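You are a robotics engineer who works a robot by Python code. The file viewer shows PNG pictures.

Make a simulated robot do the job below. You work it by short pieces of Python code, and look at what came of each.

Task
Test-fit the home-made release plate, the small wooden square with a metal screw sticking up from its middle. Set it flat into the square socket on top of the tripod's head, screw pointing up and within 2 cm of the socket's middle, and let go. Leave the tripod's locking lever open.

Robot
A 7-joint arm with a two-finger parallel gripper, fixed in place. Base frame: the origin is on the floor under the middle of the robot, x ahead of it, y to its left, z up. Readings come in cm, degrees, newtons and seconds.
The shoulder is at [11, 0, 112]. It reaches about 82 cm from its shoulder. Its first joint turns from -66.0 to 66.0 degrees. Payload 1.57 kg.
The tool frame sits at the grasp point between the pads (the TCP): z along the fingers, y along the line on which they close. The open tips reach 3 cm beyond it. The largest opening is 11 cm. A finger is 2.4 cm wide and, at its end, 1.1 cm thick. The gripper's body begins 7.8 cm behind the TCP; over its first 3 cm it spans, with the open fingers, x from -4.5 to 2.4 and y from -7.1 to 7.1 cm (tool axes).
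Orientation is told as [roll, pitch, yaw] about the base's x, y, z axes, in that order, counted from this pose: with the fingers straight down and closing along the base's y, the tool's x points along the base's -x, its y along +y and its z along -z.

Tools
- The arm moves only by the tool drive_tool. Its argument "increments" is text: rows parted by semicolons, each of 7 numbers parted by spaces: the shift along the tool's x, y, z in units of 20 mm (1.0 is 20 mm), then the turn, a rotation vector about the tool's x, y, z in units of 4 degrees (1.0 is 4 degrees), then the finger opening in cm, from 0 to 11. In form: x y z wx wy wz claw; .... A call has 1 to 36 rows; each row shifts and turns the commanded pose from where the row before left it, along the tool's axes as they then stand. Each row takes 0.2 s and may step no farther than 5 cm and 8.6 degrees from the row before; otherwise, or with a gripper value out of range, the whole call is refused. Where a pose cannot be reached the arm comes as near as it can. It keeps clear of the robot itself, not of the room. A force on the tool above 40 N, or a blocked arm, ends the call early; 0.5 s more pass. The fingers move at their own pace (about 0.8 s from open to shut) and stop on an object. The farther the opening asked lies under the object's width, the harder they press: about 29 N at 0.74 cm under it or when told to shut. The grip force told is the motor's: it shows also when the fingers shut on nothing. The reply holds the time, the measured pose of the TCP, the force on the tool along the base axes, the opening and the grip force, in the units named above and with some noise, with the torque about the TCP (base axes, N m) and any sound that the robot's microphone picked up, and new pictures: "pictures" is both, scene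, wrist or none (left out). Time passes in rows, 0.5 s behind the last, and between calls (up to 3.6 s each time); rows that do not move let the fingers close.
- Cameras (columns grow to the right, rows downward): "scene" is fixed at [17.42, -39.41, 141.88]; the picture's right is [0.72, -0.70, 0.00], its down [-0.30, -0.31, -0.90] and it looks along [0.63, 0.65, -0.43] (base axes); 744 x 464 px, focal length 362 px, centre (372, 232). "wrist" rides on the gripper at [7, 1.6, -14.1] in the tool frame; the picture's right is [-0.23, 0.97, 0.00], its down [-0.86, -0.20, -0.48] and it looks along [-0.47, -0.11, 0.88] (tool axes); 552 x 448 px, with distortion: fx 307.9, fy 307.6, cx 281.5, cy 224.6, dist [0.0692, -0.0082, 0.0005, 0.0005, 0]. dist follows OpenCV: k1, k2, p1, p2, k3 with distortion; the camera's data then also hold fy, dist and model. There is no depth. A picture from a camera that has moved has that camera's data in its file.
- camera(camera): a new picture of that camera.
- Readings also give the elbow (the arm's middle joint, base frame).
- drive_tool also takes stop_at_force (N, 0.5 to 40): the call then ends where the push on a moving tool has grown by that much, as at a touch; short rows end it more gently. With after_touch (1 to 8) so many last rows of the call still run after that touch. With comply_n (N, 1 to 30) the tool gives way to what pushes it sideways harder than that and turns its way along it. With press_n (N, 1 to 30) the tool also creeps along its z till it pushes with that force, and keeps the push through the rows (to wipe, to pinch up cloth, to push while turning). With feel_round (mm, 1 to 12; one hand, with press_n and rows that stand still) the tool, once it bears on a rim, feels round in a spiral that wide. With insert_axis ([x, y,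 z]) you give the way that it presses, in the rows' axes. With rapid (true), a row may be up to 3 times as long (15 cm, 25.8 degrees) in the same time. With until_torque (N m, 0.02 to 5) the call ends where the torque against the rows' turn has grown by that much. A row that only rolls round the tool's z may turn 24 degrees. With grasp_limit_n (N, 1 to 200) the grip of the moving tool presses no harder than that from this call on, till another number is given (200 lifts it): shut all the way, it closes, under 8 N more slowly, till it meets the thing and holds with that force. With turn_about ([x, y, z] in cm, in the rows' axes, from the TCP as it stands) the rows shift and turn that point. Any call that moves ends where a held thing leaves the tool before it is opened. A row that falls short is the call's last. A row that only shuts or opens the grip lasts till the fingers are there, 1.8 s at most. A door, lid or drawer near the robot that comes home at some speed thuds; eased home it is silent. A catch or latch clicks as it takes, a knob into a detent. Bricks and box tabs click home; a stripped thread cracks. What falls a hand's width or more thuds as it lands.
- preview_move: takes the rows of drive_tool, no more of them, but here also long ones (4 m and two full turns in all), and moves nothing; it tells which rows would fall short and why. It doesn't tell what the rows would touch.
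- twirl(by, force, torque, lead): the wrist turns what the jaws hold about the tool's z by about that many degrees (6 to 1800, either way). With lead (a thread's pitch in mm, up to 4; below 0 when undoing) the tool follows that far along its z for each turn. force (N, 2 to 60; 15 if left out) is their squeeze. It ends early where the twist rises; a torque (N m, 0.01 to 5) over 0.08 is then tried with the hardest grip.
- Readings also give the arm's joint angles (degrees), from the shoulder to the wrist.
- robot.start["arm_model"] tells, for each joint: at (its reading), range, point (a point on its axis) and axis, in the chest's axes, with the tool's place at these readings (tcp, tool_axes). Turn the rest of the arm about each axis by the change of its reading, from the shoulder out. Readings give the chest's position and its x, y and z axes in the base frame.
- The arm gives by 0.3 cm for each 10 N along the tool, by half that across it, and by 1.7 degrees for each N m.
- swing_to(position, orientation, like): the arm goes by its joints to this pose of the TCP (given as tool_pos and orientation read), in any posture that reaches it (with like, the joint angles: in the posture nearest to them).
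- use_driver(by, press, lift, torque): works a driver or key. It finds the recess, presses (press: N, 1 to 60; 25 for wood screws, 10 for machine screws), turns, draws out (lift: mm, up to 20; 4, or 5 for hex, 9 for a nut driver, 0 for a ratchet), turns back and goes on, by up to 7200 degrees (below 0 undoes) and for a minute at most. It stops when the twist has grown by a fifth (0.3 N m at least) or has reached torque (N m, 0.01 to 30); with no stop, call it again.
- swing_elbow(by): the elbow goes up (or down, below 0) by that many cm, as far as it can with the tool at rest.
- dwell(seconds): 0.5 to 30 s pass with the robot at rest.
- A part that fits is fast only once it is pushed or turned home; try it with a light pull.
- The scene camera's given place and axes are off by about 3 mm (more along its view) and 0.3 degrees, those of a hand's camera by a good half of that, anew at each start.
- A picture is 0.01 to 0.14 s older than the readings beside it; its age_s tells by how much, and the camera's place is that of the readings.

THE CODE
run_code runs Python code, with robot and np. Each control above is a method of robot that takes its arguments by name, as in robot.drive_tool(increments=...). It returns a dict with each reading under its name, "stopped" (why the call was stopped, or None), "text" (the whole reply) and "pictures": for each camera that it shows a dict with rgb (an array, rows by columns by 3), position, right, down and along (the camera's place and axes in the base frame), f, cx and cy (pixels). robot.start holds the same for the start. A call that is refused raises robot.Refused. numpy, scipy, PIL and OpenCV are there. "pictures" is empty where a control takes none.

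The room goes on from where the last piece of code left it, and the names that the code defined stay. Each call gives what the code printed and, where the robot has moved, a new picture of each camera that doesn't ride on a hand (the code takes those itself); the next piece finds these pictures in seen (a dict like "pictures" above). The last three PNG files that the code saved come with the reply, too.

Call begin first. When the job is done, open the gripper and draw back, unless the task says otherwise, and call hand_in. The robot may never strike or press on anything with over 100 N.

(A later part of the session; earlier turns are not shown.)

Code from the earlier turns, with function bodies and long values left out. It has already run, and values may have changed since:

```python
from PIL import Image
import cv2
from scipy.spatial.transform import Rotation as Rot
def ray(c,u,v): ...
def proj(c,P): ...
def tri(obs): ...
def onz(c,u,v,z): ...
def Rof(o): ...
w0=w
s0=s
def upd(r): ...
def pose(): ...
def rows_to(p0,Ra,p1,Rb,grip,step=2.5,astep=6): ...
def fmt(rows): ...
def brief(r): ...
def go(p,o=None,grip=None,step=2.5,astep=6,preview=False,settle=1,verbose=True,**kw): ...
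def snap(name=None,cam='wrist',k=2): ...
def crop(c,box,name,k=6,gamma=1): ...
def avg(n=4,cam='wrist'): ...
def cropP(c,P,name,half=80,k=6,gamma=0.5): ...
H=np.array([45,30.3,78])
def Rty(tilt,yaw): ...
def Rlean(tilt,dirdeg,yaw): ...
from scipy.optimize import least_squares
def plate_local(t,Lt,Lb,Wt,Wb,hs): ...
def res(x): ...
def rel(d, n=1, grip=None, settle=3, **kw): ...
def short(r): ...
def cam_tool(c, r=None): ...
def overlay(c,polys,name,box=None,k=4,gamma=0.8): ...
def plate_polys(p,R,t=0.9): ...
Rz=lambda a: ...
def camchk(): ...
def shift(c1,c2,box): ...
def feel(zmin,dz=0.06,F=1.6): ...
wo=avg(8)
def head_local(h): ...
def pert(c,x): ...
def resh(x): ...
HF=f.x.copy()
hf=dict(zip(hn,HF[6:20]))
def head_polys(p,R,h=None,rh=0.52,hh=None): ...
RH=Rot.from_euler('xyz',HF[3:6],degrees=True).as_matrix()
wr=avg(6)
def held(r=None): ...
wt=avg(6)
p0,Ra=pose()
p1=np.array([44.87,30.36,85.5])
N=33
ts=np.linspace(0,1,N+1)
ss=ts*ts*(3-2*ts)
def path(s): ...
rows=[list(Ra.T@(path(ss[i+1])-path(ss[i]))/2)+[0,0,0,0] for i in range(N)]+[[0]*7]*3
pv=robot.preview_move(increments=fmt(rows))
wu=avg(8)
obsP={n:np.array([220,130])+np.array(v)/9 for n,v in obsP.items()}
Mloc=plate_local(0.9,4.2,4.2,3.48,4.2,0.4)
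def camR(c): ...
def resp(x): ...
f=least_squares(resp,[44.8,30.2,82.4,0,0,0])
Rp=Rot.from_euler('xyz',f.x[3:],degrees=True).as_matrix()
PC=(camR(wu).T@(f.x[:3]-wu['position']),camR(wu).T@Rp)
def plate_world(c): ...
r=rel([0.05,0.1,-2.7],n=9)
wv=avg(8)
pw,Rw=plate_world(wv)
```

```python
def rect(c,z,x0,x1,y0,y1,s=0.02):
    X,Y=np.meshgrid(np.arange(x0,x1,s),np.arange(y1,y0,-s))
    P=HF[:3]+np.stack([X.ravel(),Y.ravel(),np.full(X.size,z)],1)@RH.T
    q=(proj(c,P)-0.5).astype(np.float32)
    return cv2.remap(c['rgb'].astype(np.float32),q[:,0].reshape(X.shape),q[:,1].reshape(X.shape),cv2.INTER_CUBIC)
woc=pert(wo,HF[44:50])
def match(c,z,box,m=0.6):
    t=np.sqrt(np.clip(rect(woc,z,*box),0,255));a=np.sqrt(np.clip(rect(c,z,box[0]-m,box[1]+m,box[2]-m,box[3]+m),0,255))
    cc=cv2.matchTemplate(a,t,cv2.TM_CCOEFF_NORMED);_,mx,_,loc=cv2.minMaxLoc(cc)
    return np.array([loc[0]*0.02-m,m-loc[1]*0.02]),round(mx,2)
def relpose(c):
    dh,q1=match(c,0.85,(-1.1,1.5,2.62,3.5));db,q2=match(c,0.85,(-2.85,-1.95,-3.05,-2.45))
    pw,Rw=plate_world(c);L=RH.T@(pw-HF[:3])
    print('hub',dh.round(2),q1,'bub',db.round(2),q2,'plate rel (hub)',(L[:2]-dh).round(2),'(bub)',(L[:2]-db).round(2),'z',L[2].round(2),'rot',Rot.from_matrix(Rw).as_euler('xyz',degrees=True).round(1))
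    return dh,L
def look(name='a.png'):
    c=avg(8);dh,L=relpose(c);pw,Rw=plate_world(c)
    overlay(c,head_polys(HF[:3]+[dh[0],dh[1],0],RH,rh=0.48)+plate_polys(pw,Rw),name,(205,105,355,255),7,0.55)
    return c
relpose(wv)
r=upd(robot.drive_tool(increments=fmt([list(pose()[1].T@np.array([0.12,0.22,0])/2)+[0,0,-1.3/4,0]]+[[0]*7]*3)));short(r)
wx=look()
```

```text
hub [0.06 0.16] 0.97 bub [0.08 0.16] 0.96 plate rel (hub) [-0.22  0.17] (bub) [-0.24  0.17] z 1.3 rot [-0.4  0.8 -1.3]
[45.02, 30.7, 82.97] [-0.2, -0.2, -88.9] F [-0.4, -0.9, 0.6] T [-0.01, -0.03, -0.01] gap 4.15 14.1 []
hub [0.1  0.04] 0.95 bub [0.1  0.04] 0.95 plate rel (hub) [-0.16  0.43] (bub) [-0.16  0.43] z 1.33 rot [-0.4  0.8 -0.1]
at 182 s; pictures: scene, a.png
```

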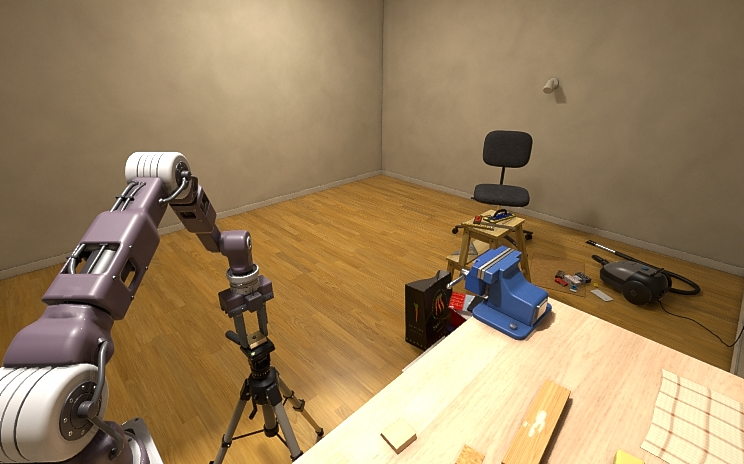

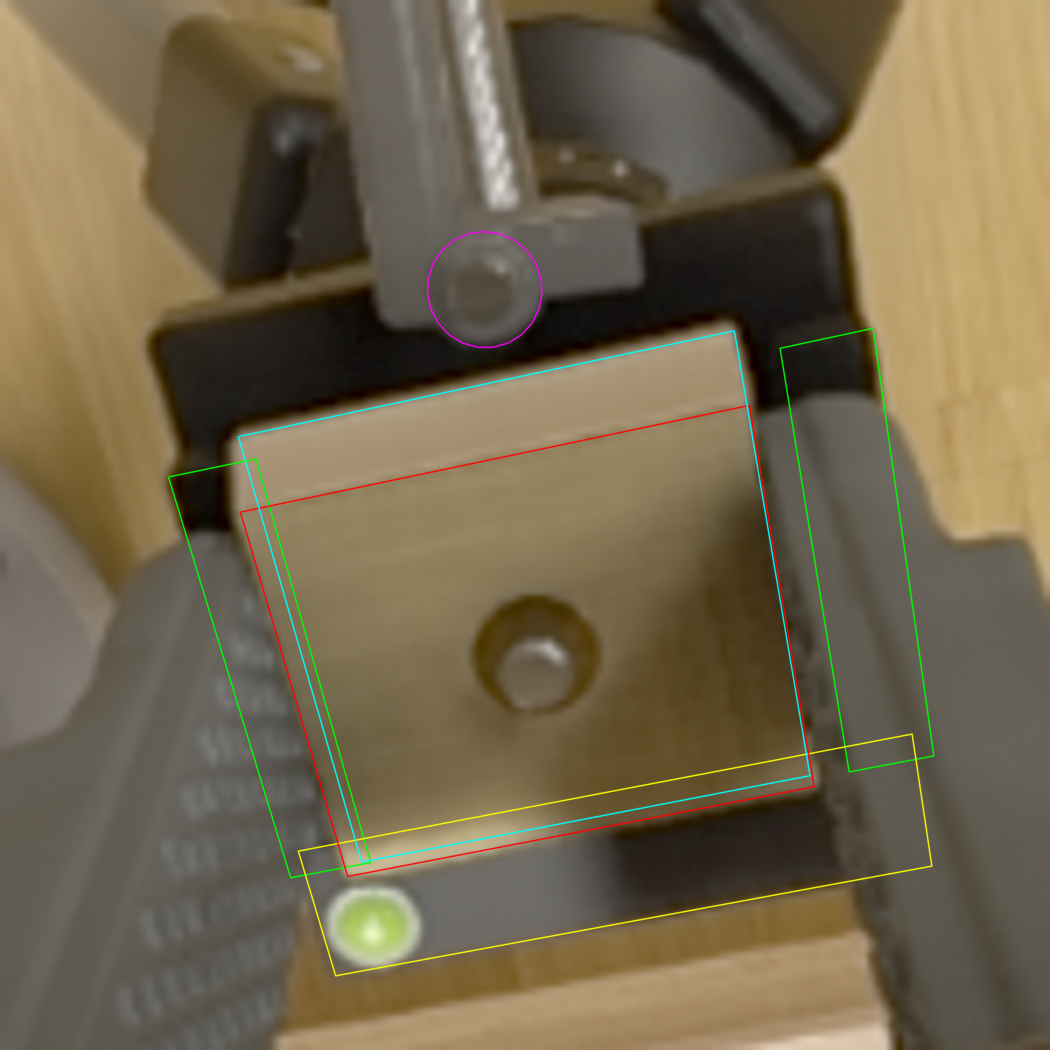

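```python
r=rel([0.12,0.02,-0.45],n=4,stop_at_force=3);short(r)
wx=look()
```

```text
[45.11, 30.56, 82.53] [-0.2, -0.2, -89.0] F [-0.2, 0.7, -0.3] T [-0.01, 0.03, 0.0] gap 4.15 13.4 []
hub [0.   0.02] 0.91 bub [ 0.02 -0.02] 0.96 plate rel (hub) [0.01 0.4 ] (bub) [-0.01  0.44] z 0.89 rot [-0.4  0.7 -0. ]
at 184 s; pictures: scene, a.png
```

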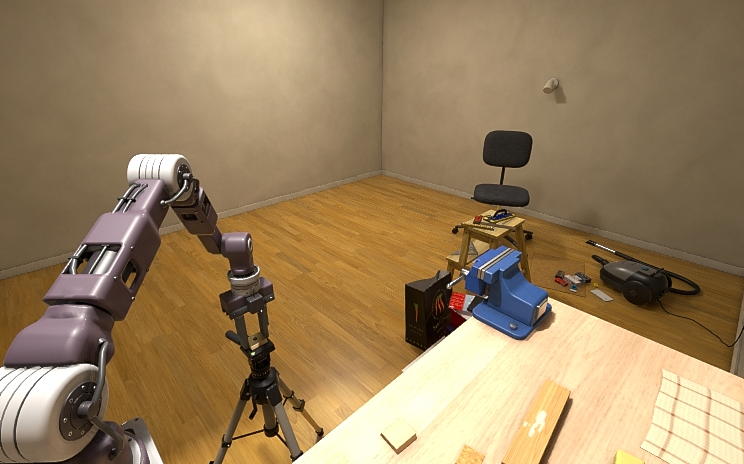

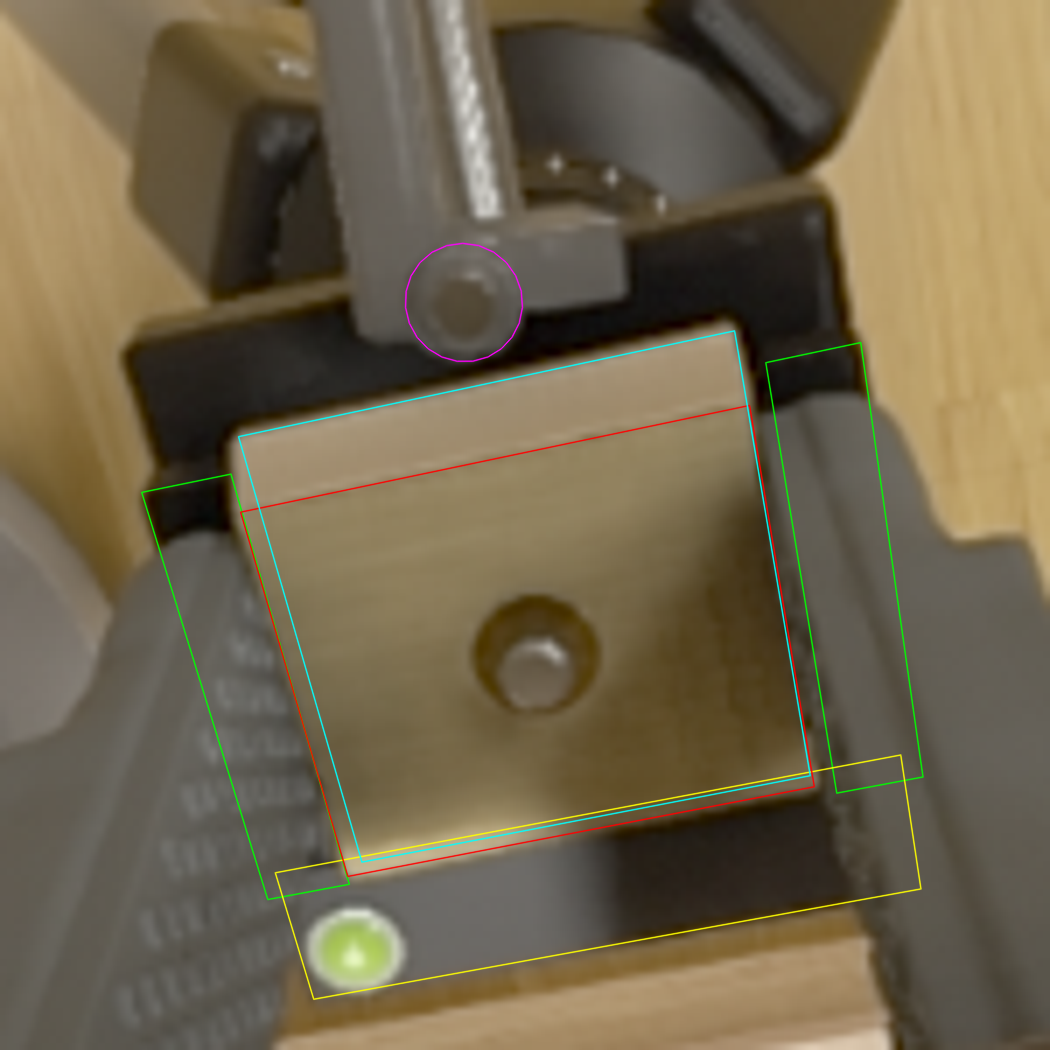

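```python
r=rel([0,0.07,-0.05],settle=4);short(r);relpose(avg(4))
for i in range(9):
    r=rel([0,0,-0.09],settle=5);short(r);relpose(avg(4))
    if r['ft_force'][2]>1.3 or r['stopped'] or r['finger_gap']<4 or r['tool_pos'][2]<81.93:break
wx=look()
```

```text
[45.0, 30.69, 82.4] [-0.2, -0.2, -88.9] F [0.0, -0.1, -0.3] T [0.04, 0.01, 0.01] gap 4.15 13.7 []
hub [-0.02 -0.02] 0.9 bub [ 0.02 -0.02] 0.94 plate rel (hub) [0.07 0.43] (bub) [0.03 0.43] z 0.67 rot [-0.5  0.8 -0.1]
[45.0, 30.69, 82.4] [-0.2, -0.2, -88.9] F [-1.2, -0.1, 0.3] T [-0.01, -0.02, 0.03] gap 4.15 14.1 []
hub [-0.02 -0.02] 0.9 bub [ 0.02 -0.02] 0.94 plate rel (hub) [0.07 0.43] (bub) [0.03 0.43] z 0.67 rot [-0.5  0.8 -0.1]
[45.15, 30.57, 82.29] [-0.2, -0.2, -89.0] F [0.6, -0.5, -0.4] T [0.01, 0.0, 0.03] gap 4.15 13.7 []
hub [0.04 0.18] 0.91 bub [0.04 0.16] 0.95 plate rel (hub) [0.05 0.43] (bub) [0.05 0.45] z 0.61 rot [-0.4  0.8 -0.1]
[45.01, 30.71, 82.24] [-0.2, -0.2, -89.0] F [0.4, -0.8, 0.3] T [-0.01, -0.01, 0.03] gap 4.15 13.6 []
hub [0.06 0.12] 0.84 bub [0.08 0.06] 0.94 plate rel (hub) [0.07 0.41] (bub) [0.05 0.47] z 0.51 rot [-0.4  0.8 -0.1]
[45.02, 30.71, 82.24] [-0.2, -0.2, -89.0] F [-0.6, -0.6, 0.6] T [0.03, -0.02, 0.01] gap 4.15 14.2 []
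hub [0.06 0.1 ] 0.85 bub [0.08 0.06] 0.94 plate rel (hub) [0.07 0.43] (bub) [0.05 0.47] z 0.52 rot [-0.4  0.7 -0.1]
[45.08, 30.69, 81.98] [-0.2, -0.2, -89.0] F [-0.2, -0.8, 0.5] T [0.01, 0.03, -0.02] gap 4.15 13.6 []
hub [-0.02  0.14] 0.81 bub [0.02 0.08] 0.94 plate rel (hub) [0.06 0.36] (bub) [0.02 0.42] z 0.3 rot [-0.4  0.8 -0. ]
[45.04, 30.72, 81.99] [-0.2, -0.2, -89.0] F [-0.6, 0.2, 0.3] T [0.01, 0.0, -0.03] gap 4.15 13.6 []
hub [-0.02  0.12] 0.77 bub [0.   0.02] 0.94 plate rel (hub) [0.07 0.38] (bub) [0.05 0.48] z 0.28 rot [-0.5  0.8 -0.1]
[45.23, 30.62, 82.03] [-0.2, -0.2, -89.0] F [-0.2, 0.8, 1.1] T [0.04, -0.02, 0.01] gap 4.14 14.1 []
hub [0.16 0.26] 0.76 bub [0.16 0.18] 0.95 plate rel (hub) [0.04 0.36] (bub) [0.04 0.44] z 0.19 rot [-0.5  0.7 -0.1]
[45.22, 30.63, 82.02] [-0.1, -0.1, -89.0] F [-0.6, -0.9, 2.5] T [0.01, -0.06, 0.02] gap 4.14 14.5 []
hub [0.16 0.28] 0.75 bub [0.18 0.18] 0.94 plate rel (hub) [0.05 0.35] (bub) [0.03 0.45] z 0.18 rot [-0.4  0.7 -0.1]
hub [0.16 0.28] 0.75 bub [0.18 0.18] 0.94 plate rel (hub) [0.05 0.35] (bub) [0.03 0.45] z 0.18 rot [-0.4  0.7 -0.1]
at 195 s; pictures: scene, a.png
```

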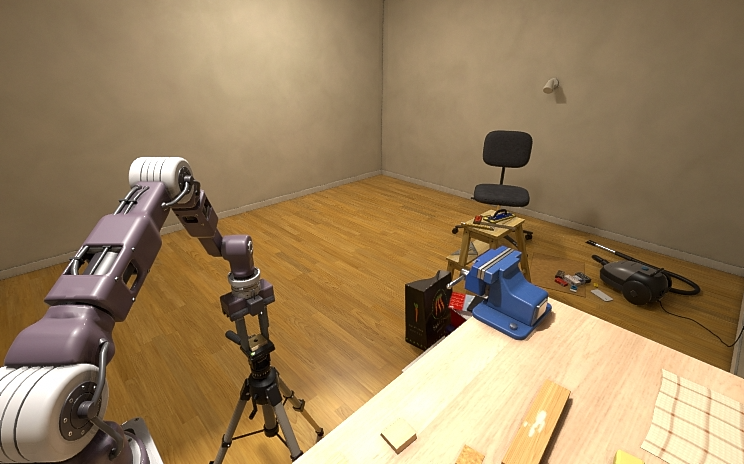

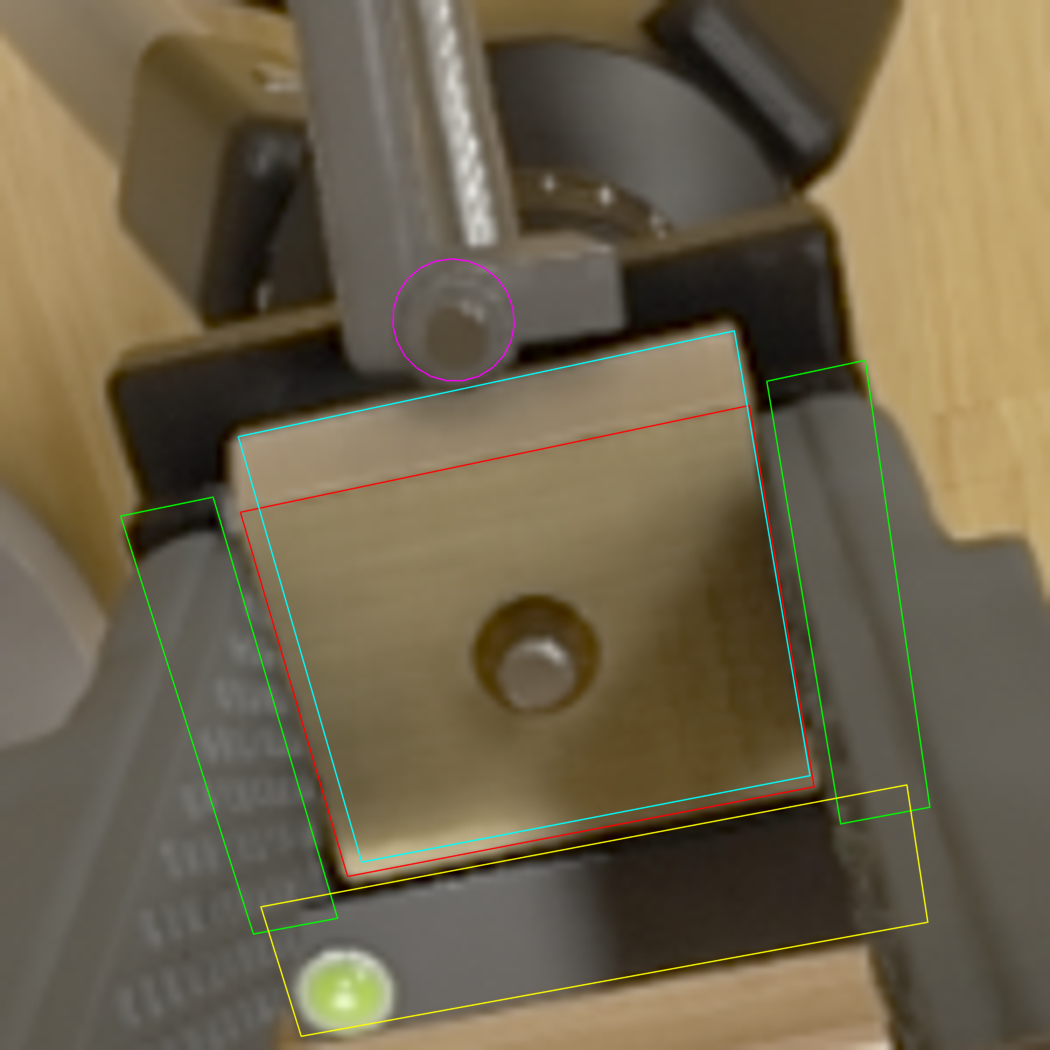

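```python
r=rel([0,0,0.12],settle=4);short(r)
r=rel([0,-0.1,0],settle=4);short(r);relpose(avg(4))
assert r['finger_gap']>4 and r['tool_pos'][2]<82.15
r=rel([0,0,0],grip=4.7,settle=8);short(r)
wy=look()
```

```text
[45.23, 30.63, 82.03] [-0.2, -0.2, -88.9] F [-0.1, 0.1, 1.3] T [0.02, -0.01, -0.01] gap 4.14 14.1 []
[44.99, 30.43, 81.9] [-0.2, -0.2, -89.0] F [0.6, -0.6, 1.0] T [0.0, -0.03, 0.01] gap 4.14 13.9 []
hub [0.12 0.16] 0.87 bub [0.14 0.12] 0.95 plate rel (hub) [-0.    0.35] (bub) [-0.02  0.39] z 0.19 rot [-0.5  0.7 -0.1]
[45.19, 30.54, 81.93] [-0.2, -0.2, -89.0] F [-0.2, -0.2, -0.3] T [0.06, 0.05, 0.02] gap 4.73 0.0 []
hub [0.1 0.3] 0.76 bub [0.14 0.22] 0.94 plate rel (hub) [0.09 0.24] (bub) [0.05 0.32] z 0.21 rot [-0.4  0.7 -0.1]
at 200 s; pictures: scene, a.png
```

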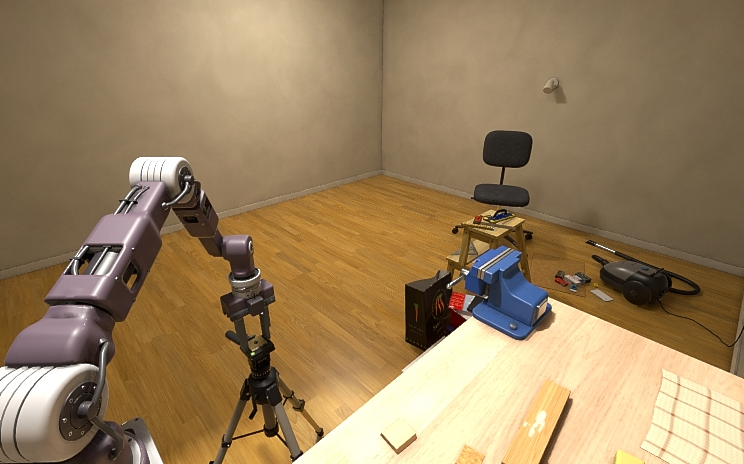

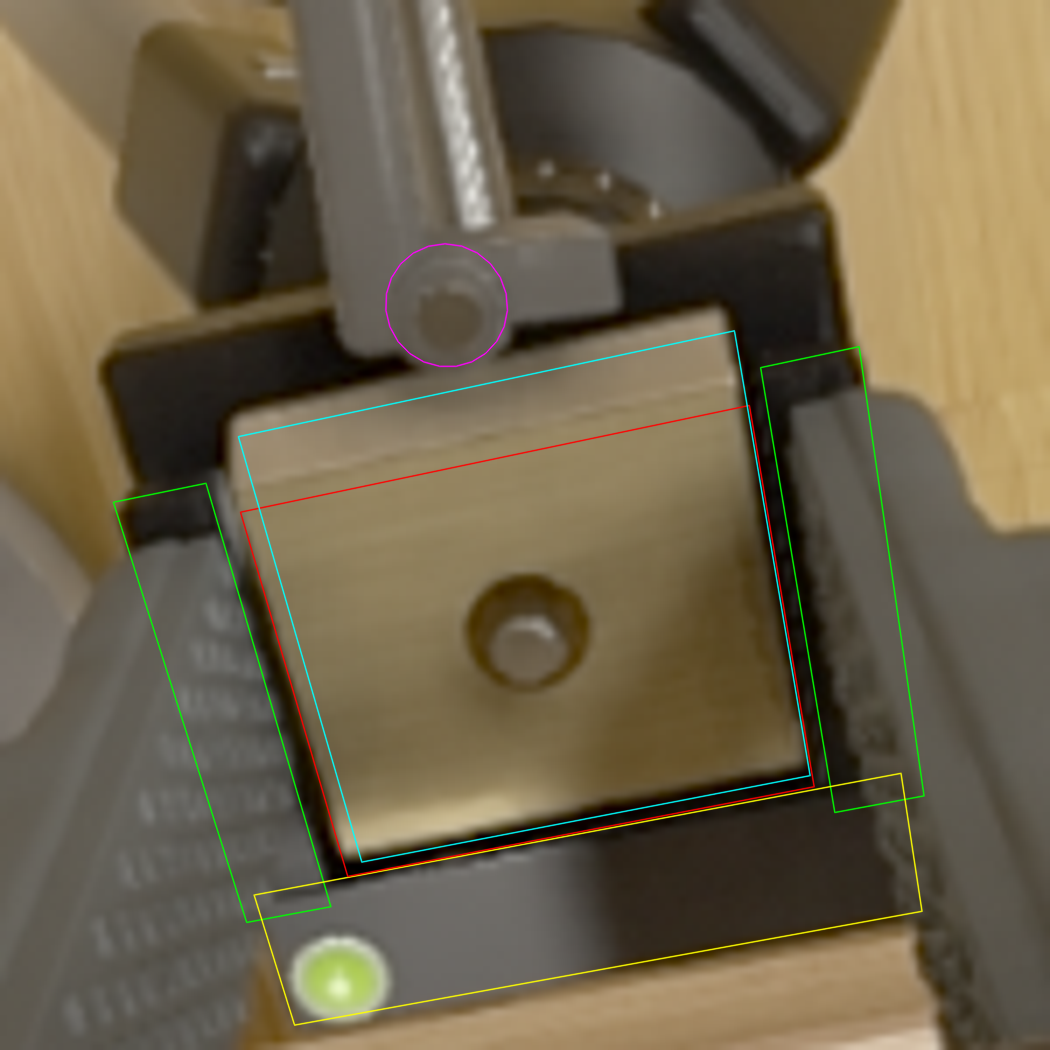

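```python
r=rel([0,0,1.0],n=5);short(r)
r=rel([0,0,2.2],n=4);short(r)
r=rel([0,0,0],grip=11,settle=10,grasp_limit_n=200);short(r)
wz=avg(8);cropP(wz,H,'a.png',70,8,0.6)
go([44.9,30.2,89],[0,0,-90])
go([41,29,89],[0,0,0])
go([39,29,85.5],Rlean(10,0,0),preview=True)
r=go([39,29,85.5],Rlean(10,0,0),settle=3,step=1,astep=3)
wA=avg(8);cropP(wA,[45,30.3,78.5],'b.png',70,8,0.6)
```

```text
[44.99, 30.69, 82.94] [-0.2, -0.2, -89.0] F [-0.4, -0.5, -0.6] T [0.0, -0.01, 0.01] gap 4.73 0.1 []
[45.15, 30.65, 85.09] [-0.2, -0.2, -89.0] F [0.2, 0.1, 0.2] T [0.03, -0.01, 0.02] gap 4.73 0.1 []
[45.15, 30.65, 85.09] [-0.2, -0.2, -89.0] F [0.2, 0.8, -0.1] T [0.02, -0.05, 0.03] gap 11.0 0.1 []
a.png (211, 105, 351, 245) 8
{'stopped': None, 'tool_pos': [44.83, 30.23, 88.96], 'orientation': [0.1, 0.1, -89.8], 'ft_force': [0.0, 0.4, -0.3], 'wrist_torque': [-0.02, 0.02, 0.04], 'finger_gap': 11.0, 'gripper_force': 0.0, 'joint angles': [-47.8, 52.2, -0.3, 90.8, 0.4, 36.9, 137.0]}
{'stopped': None, 'tool_pos': [40.97, 28.94, 89.17], 'orientation': [0.0, 0.0, -0.1], 'ft_force': [-0.1, -0.9, -0.5], 'wrist_torque': [-0.02, -0.02, 0.0], 'finger_gap': 11.0, 'gripper_force': 0.1, 'joint angles': [-35.7, 48.1, 20.8, 107.5, -31.7, 30.4, 78.1]}
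every row is in reach
{'stopped': None, 'tool_pos': [38.91, 28.95, 85.29], 'orientation': [0.1, -9.9, 0.0], 'ft_force': [0.6, -0.4, 0.0], 'wrist_torque': [-0.02, -0.02, -0.01], 'finger_gap': 11.0, 'gripper_force': 0.1, 'joint angles': [-60.6, 50.6, -6.2, 119.3, -36.4, 5.8, 93.0]}
b.png (241, 151, 381, 291) 8
at 212 s; pictures: scene, a.png, b.png
```

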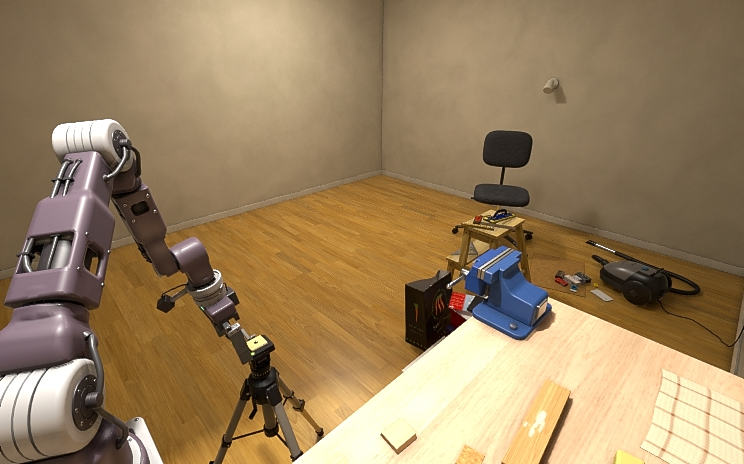

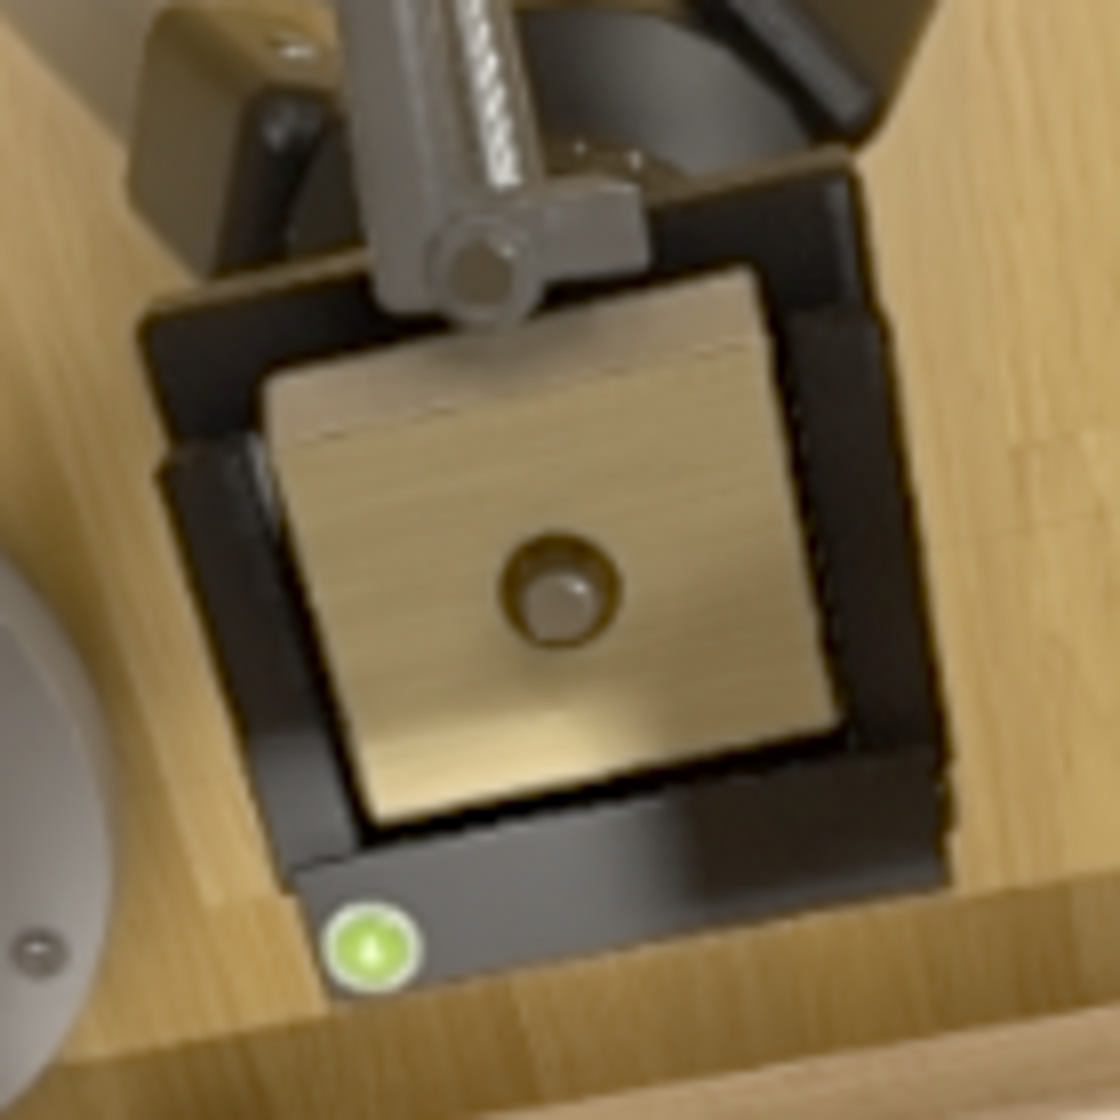

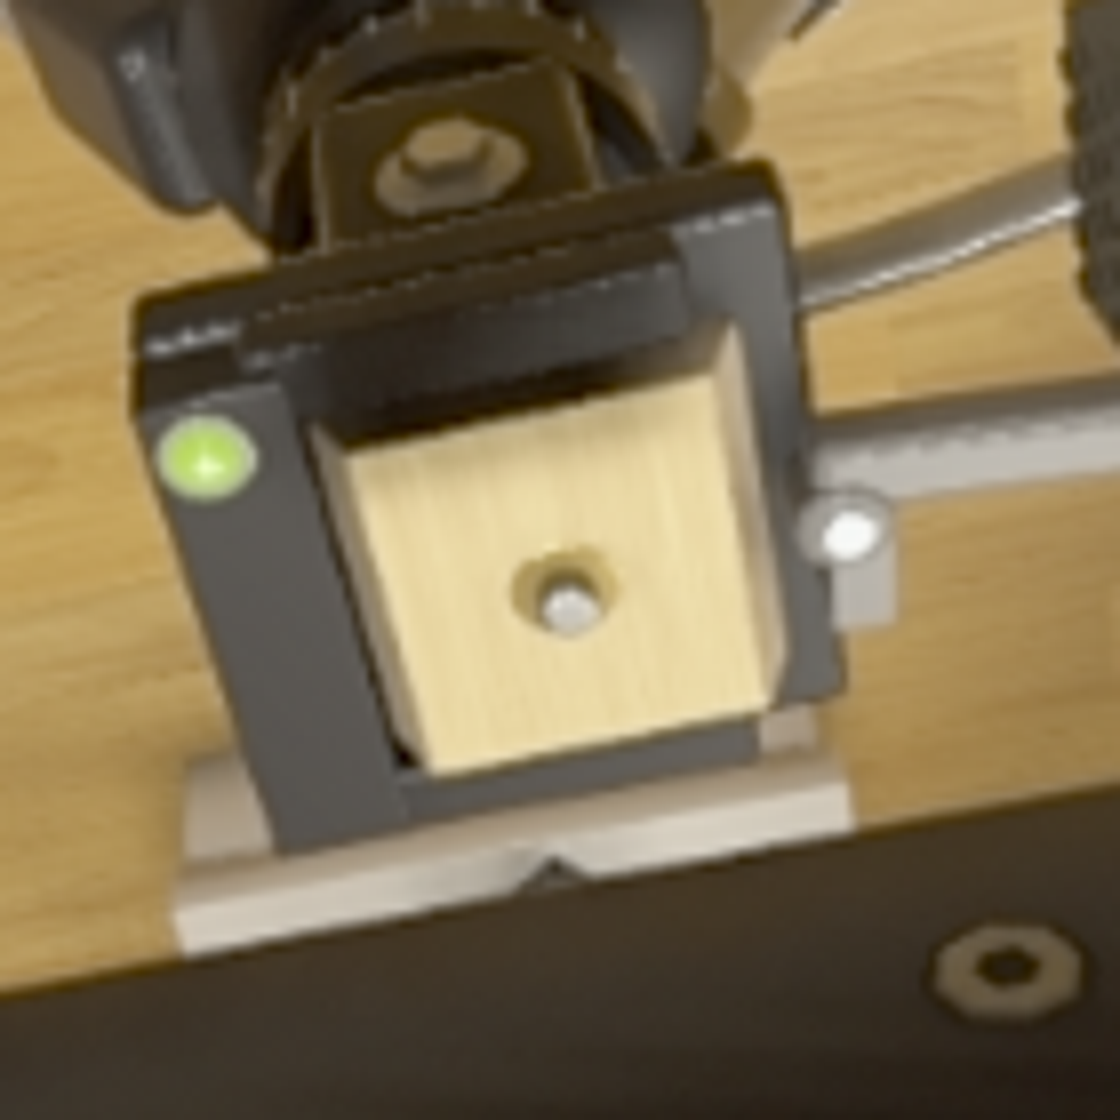

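```python
VV=[(wz,(211,105),8,dict(bubble=(372,946),pivot=(483,272),frail_out_end=(886,318),nrail_out_end=(158,472),front_out_far=(948,884),front_out_near=(335,1003),lip_near=(292,872),lip_far=(935,748)),
     dict(b=(264,378),c=(752,266),B=(276,447),C=(768,340),A=(377,828),D=(838,722))),
    (wA,(241,151),8,dict(bubble=(206,458),pivot=(848,535),front_out_far=(277,858),front_out_near=(133,415),lip_near=(283,382),lip_far=(410,822),nrail_out_end=(678,260),frail_out_end=(762,755)),
     dict(A=(350,458),B=(712,372),C=(768,708),D=(428,778)))]
MH=head_local(hf)
def resf(x):
    out=[];Rp=Rot.from_euler('xyz',x[3:6],degrees=True).as_matrix()
    for j,(c,b,k,ph,pp) in enumerate(VV):
        e=x[6+6*j:12+6*j];cc=pert(c,e)
        P=[HF[:3]+RH@MH[n] for n in ph]+[HF[:3]+RH@(x[:3]+Rp@Mloc[n]) for n in pp]
        uv=np.array(b)+np.array(list(ph.values())+list(pp.values()))/k
        out+=list(((proj(cc,np.array(P))-uv)/0.4).ravel())+list(e[:3]/0.2)+list(e[3:]/0.3)
    return out
f=least_squares(resf,[0,0.4,0,0,0,0]+[0]*12);print('plate in socket frame (cm, deg):',f.x[:6].round(2),np.std(f.fun))
r=rel([0,0,8],n=6);short(r)
go([38,15,108],[0,0,0],preview=True)
r=go([38,15,108],[0,0,0],step=1.5,astep=3)
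r=go([37.1,4.8,112.1],[0,0,0],settle=3)
wB=avg(4);sB=avg(4,'scene')
a=np.hstack([s0['rgb'][300:464,190:340],sB['rgb'][300:464,190:340]]).astype(np.uint8)
Image.fromarray(a).resize((1200,656),Image.LANCZOS).save('a.png')
a=np.hstack([w0['rgb'][0:200,330:552],wB['rgb'][0:200,330:552]]).astype(np.uint8)
Image.fromarray(a).resize((1332,600),Image.LANCZOS).save('b.png')
```

```text
plate in socket frame (cm, deg): [ 0.04  0.43 -0.03  0.44  0.36  0.39] 0.9214057551277889
[39.04, 28.98, 93.45] [0.1, -9.9, 0.0] F [-1.0, -0.1, 0.1] T [0.03, 0.01, 0.02] gap 11.0 0.1 []
every row is in reach
{'stopped': None, 'tool_pos': [38.01, 14.85, 107.88], 'orientation': [0.0, -0.2, 0.1], 'ft_force': [-0.4, -0.3, 0.7], 'wrist_torque': [0.01, -0.02, -0.02], 'finger_gap': 11.0, 'gripper_force': 0.0, 'joint angles': [-17.6, 11.8, 23.4, 117.1, -6.0, 52.1, 44.2]}
{'stopped': None, 'tool_pos': [37.0, 5.08, 112.16], 'orientation': [0.0, 0.3, 0.1], 'ft_force': [-0.4, 0.7, 0.7], 'wrist_torque': [0.03, 0.02, 0.0], 'finger_gap': 11.0, 'gripper_force': 0.0, 'joint angles': [-5.1, 1.5, 16.3, 118.1, -0.5, 60.7, 21.5]}
at 219 s; pictures: scene, a.png, b.png
```

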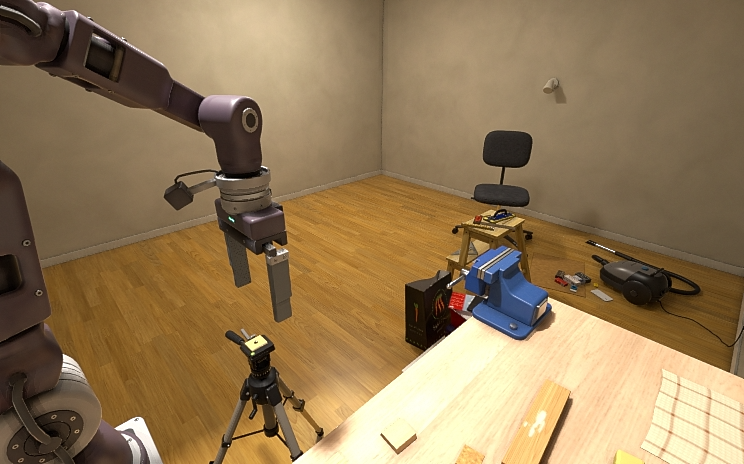

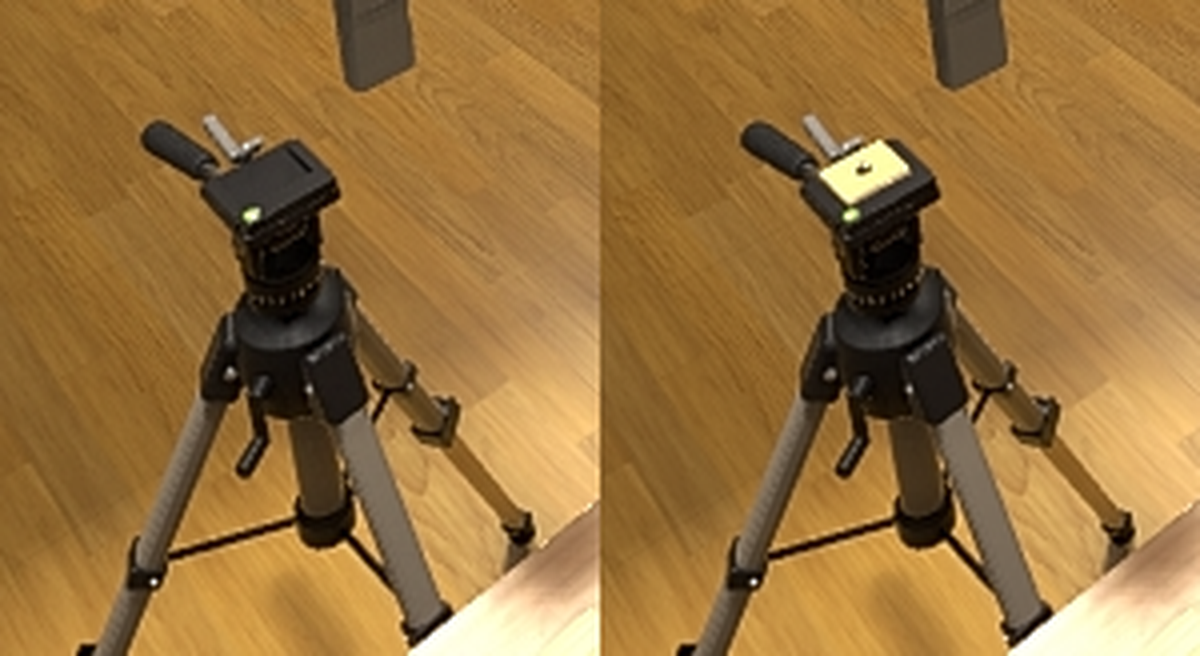

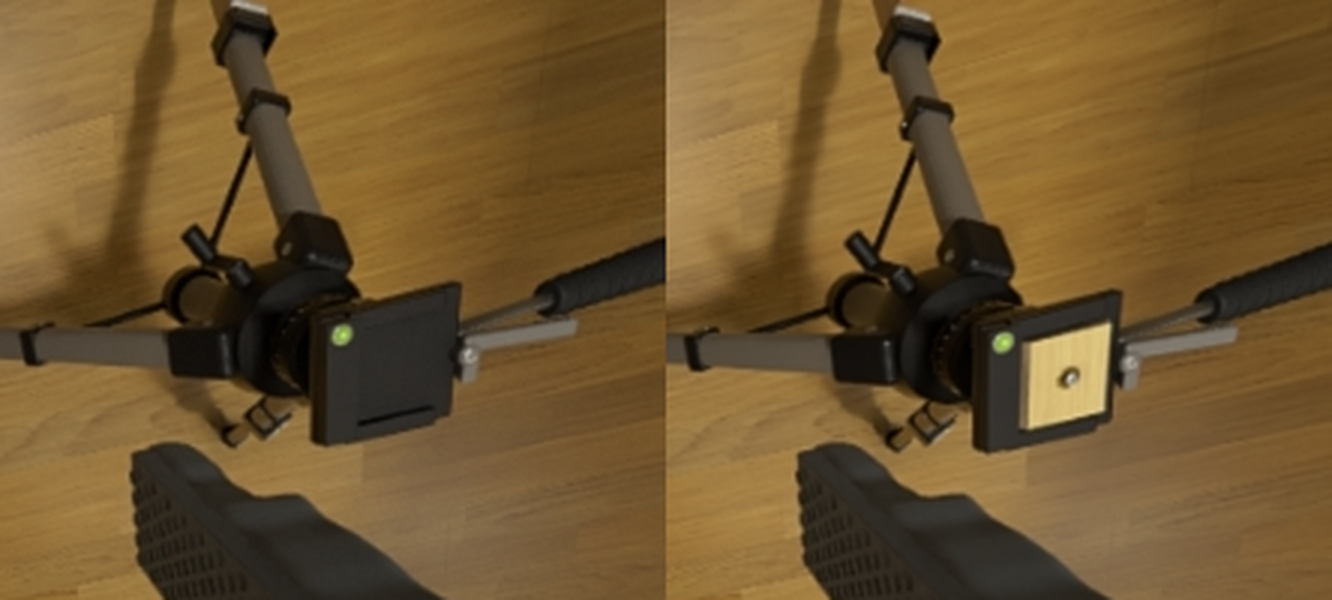

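Request:
hand_in()

```text
Handed in.
```

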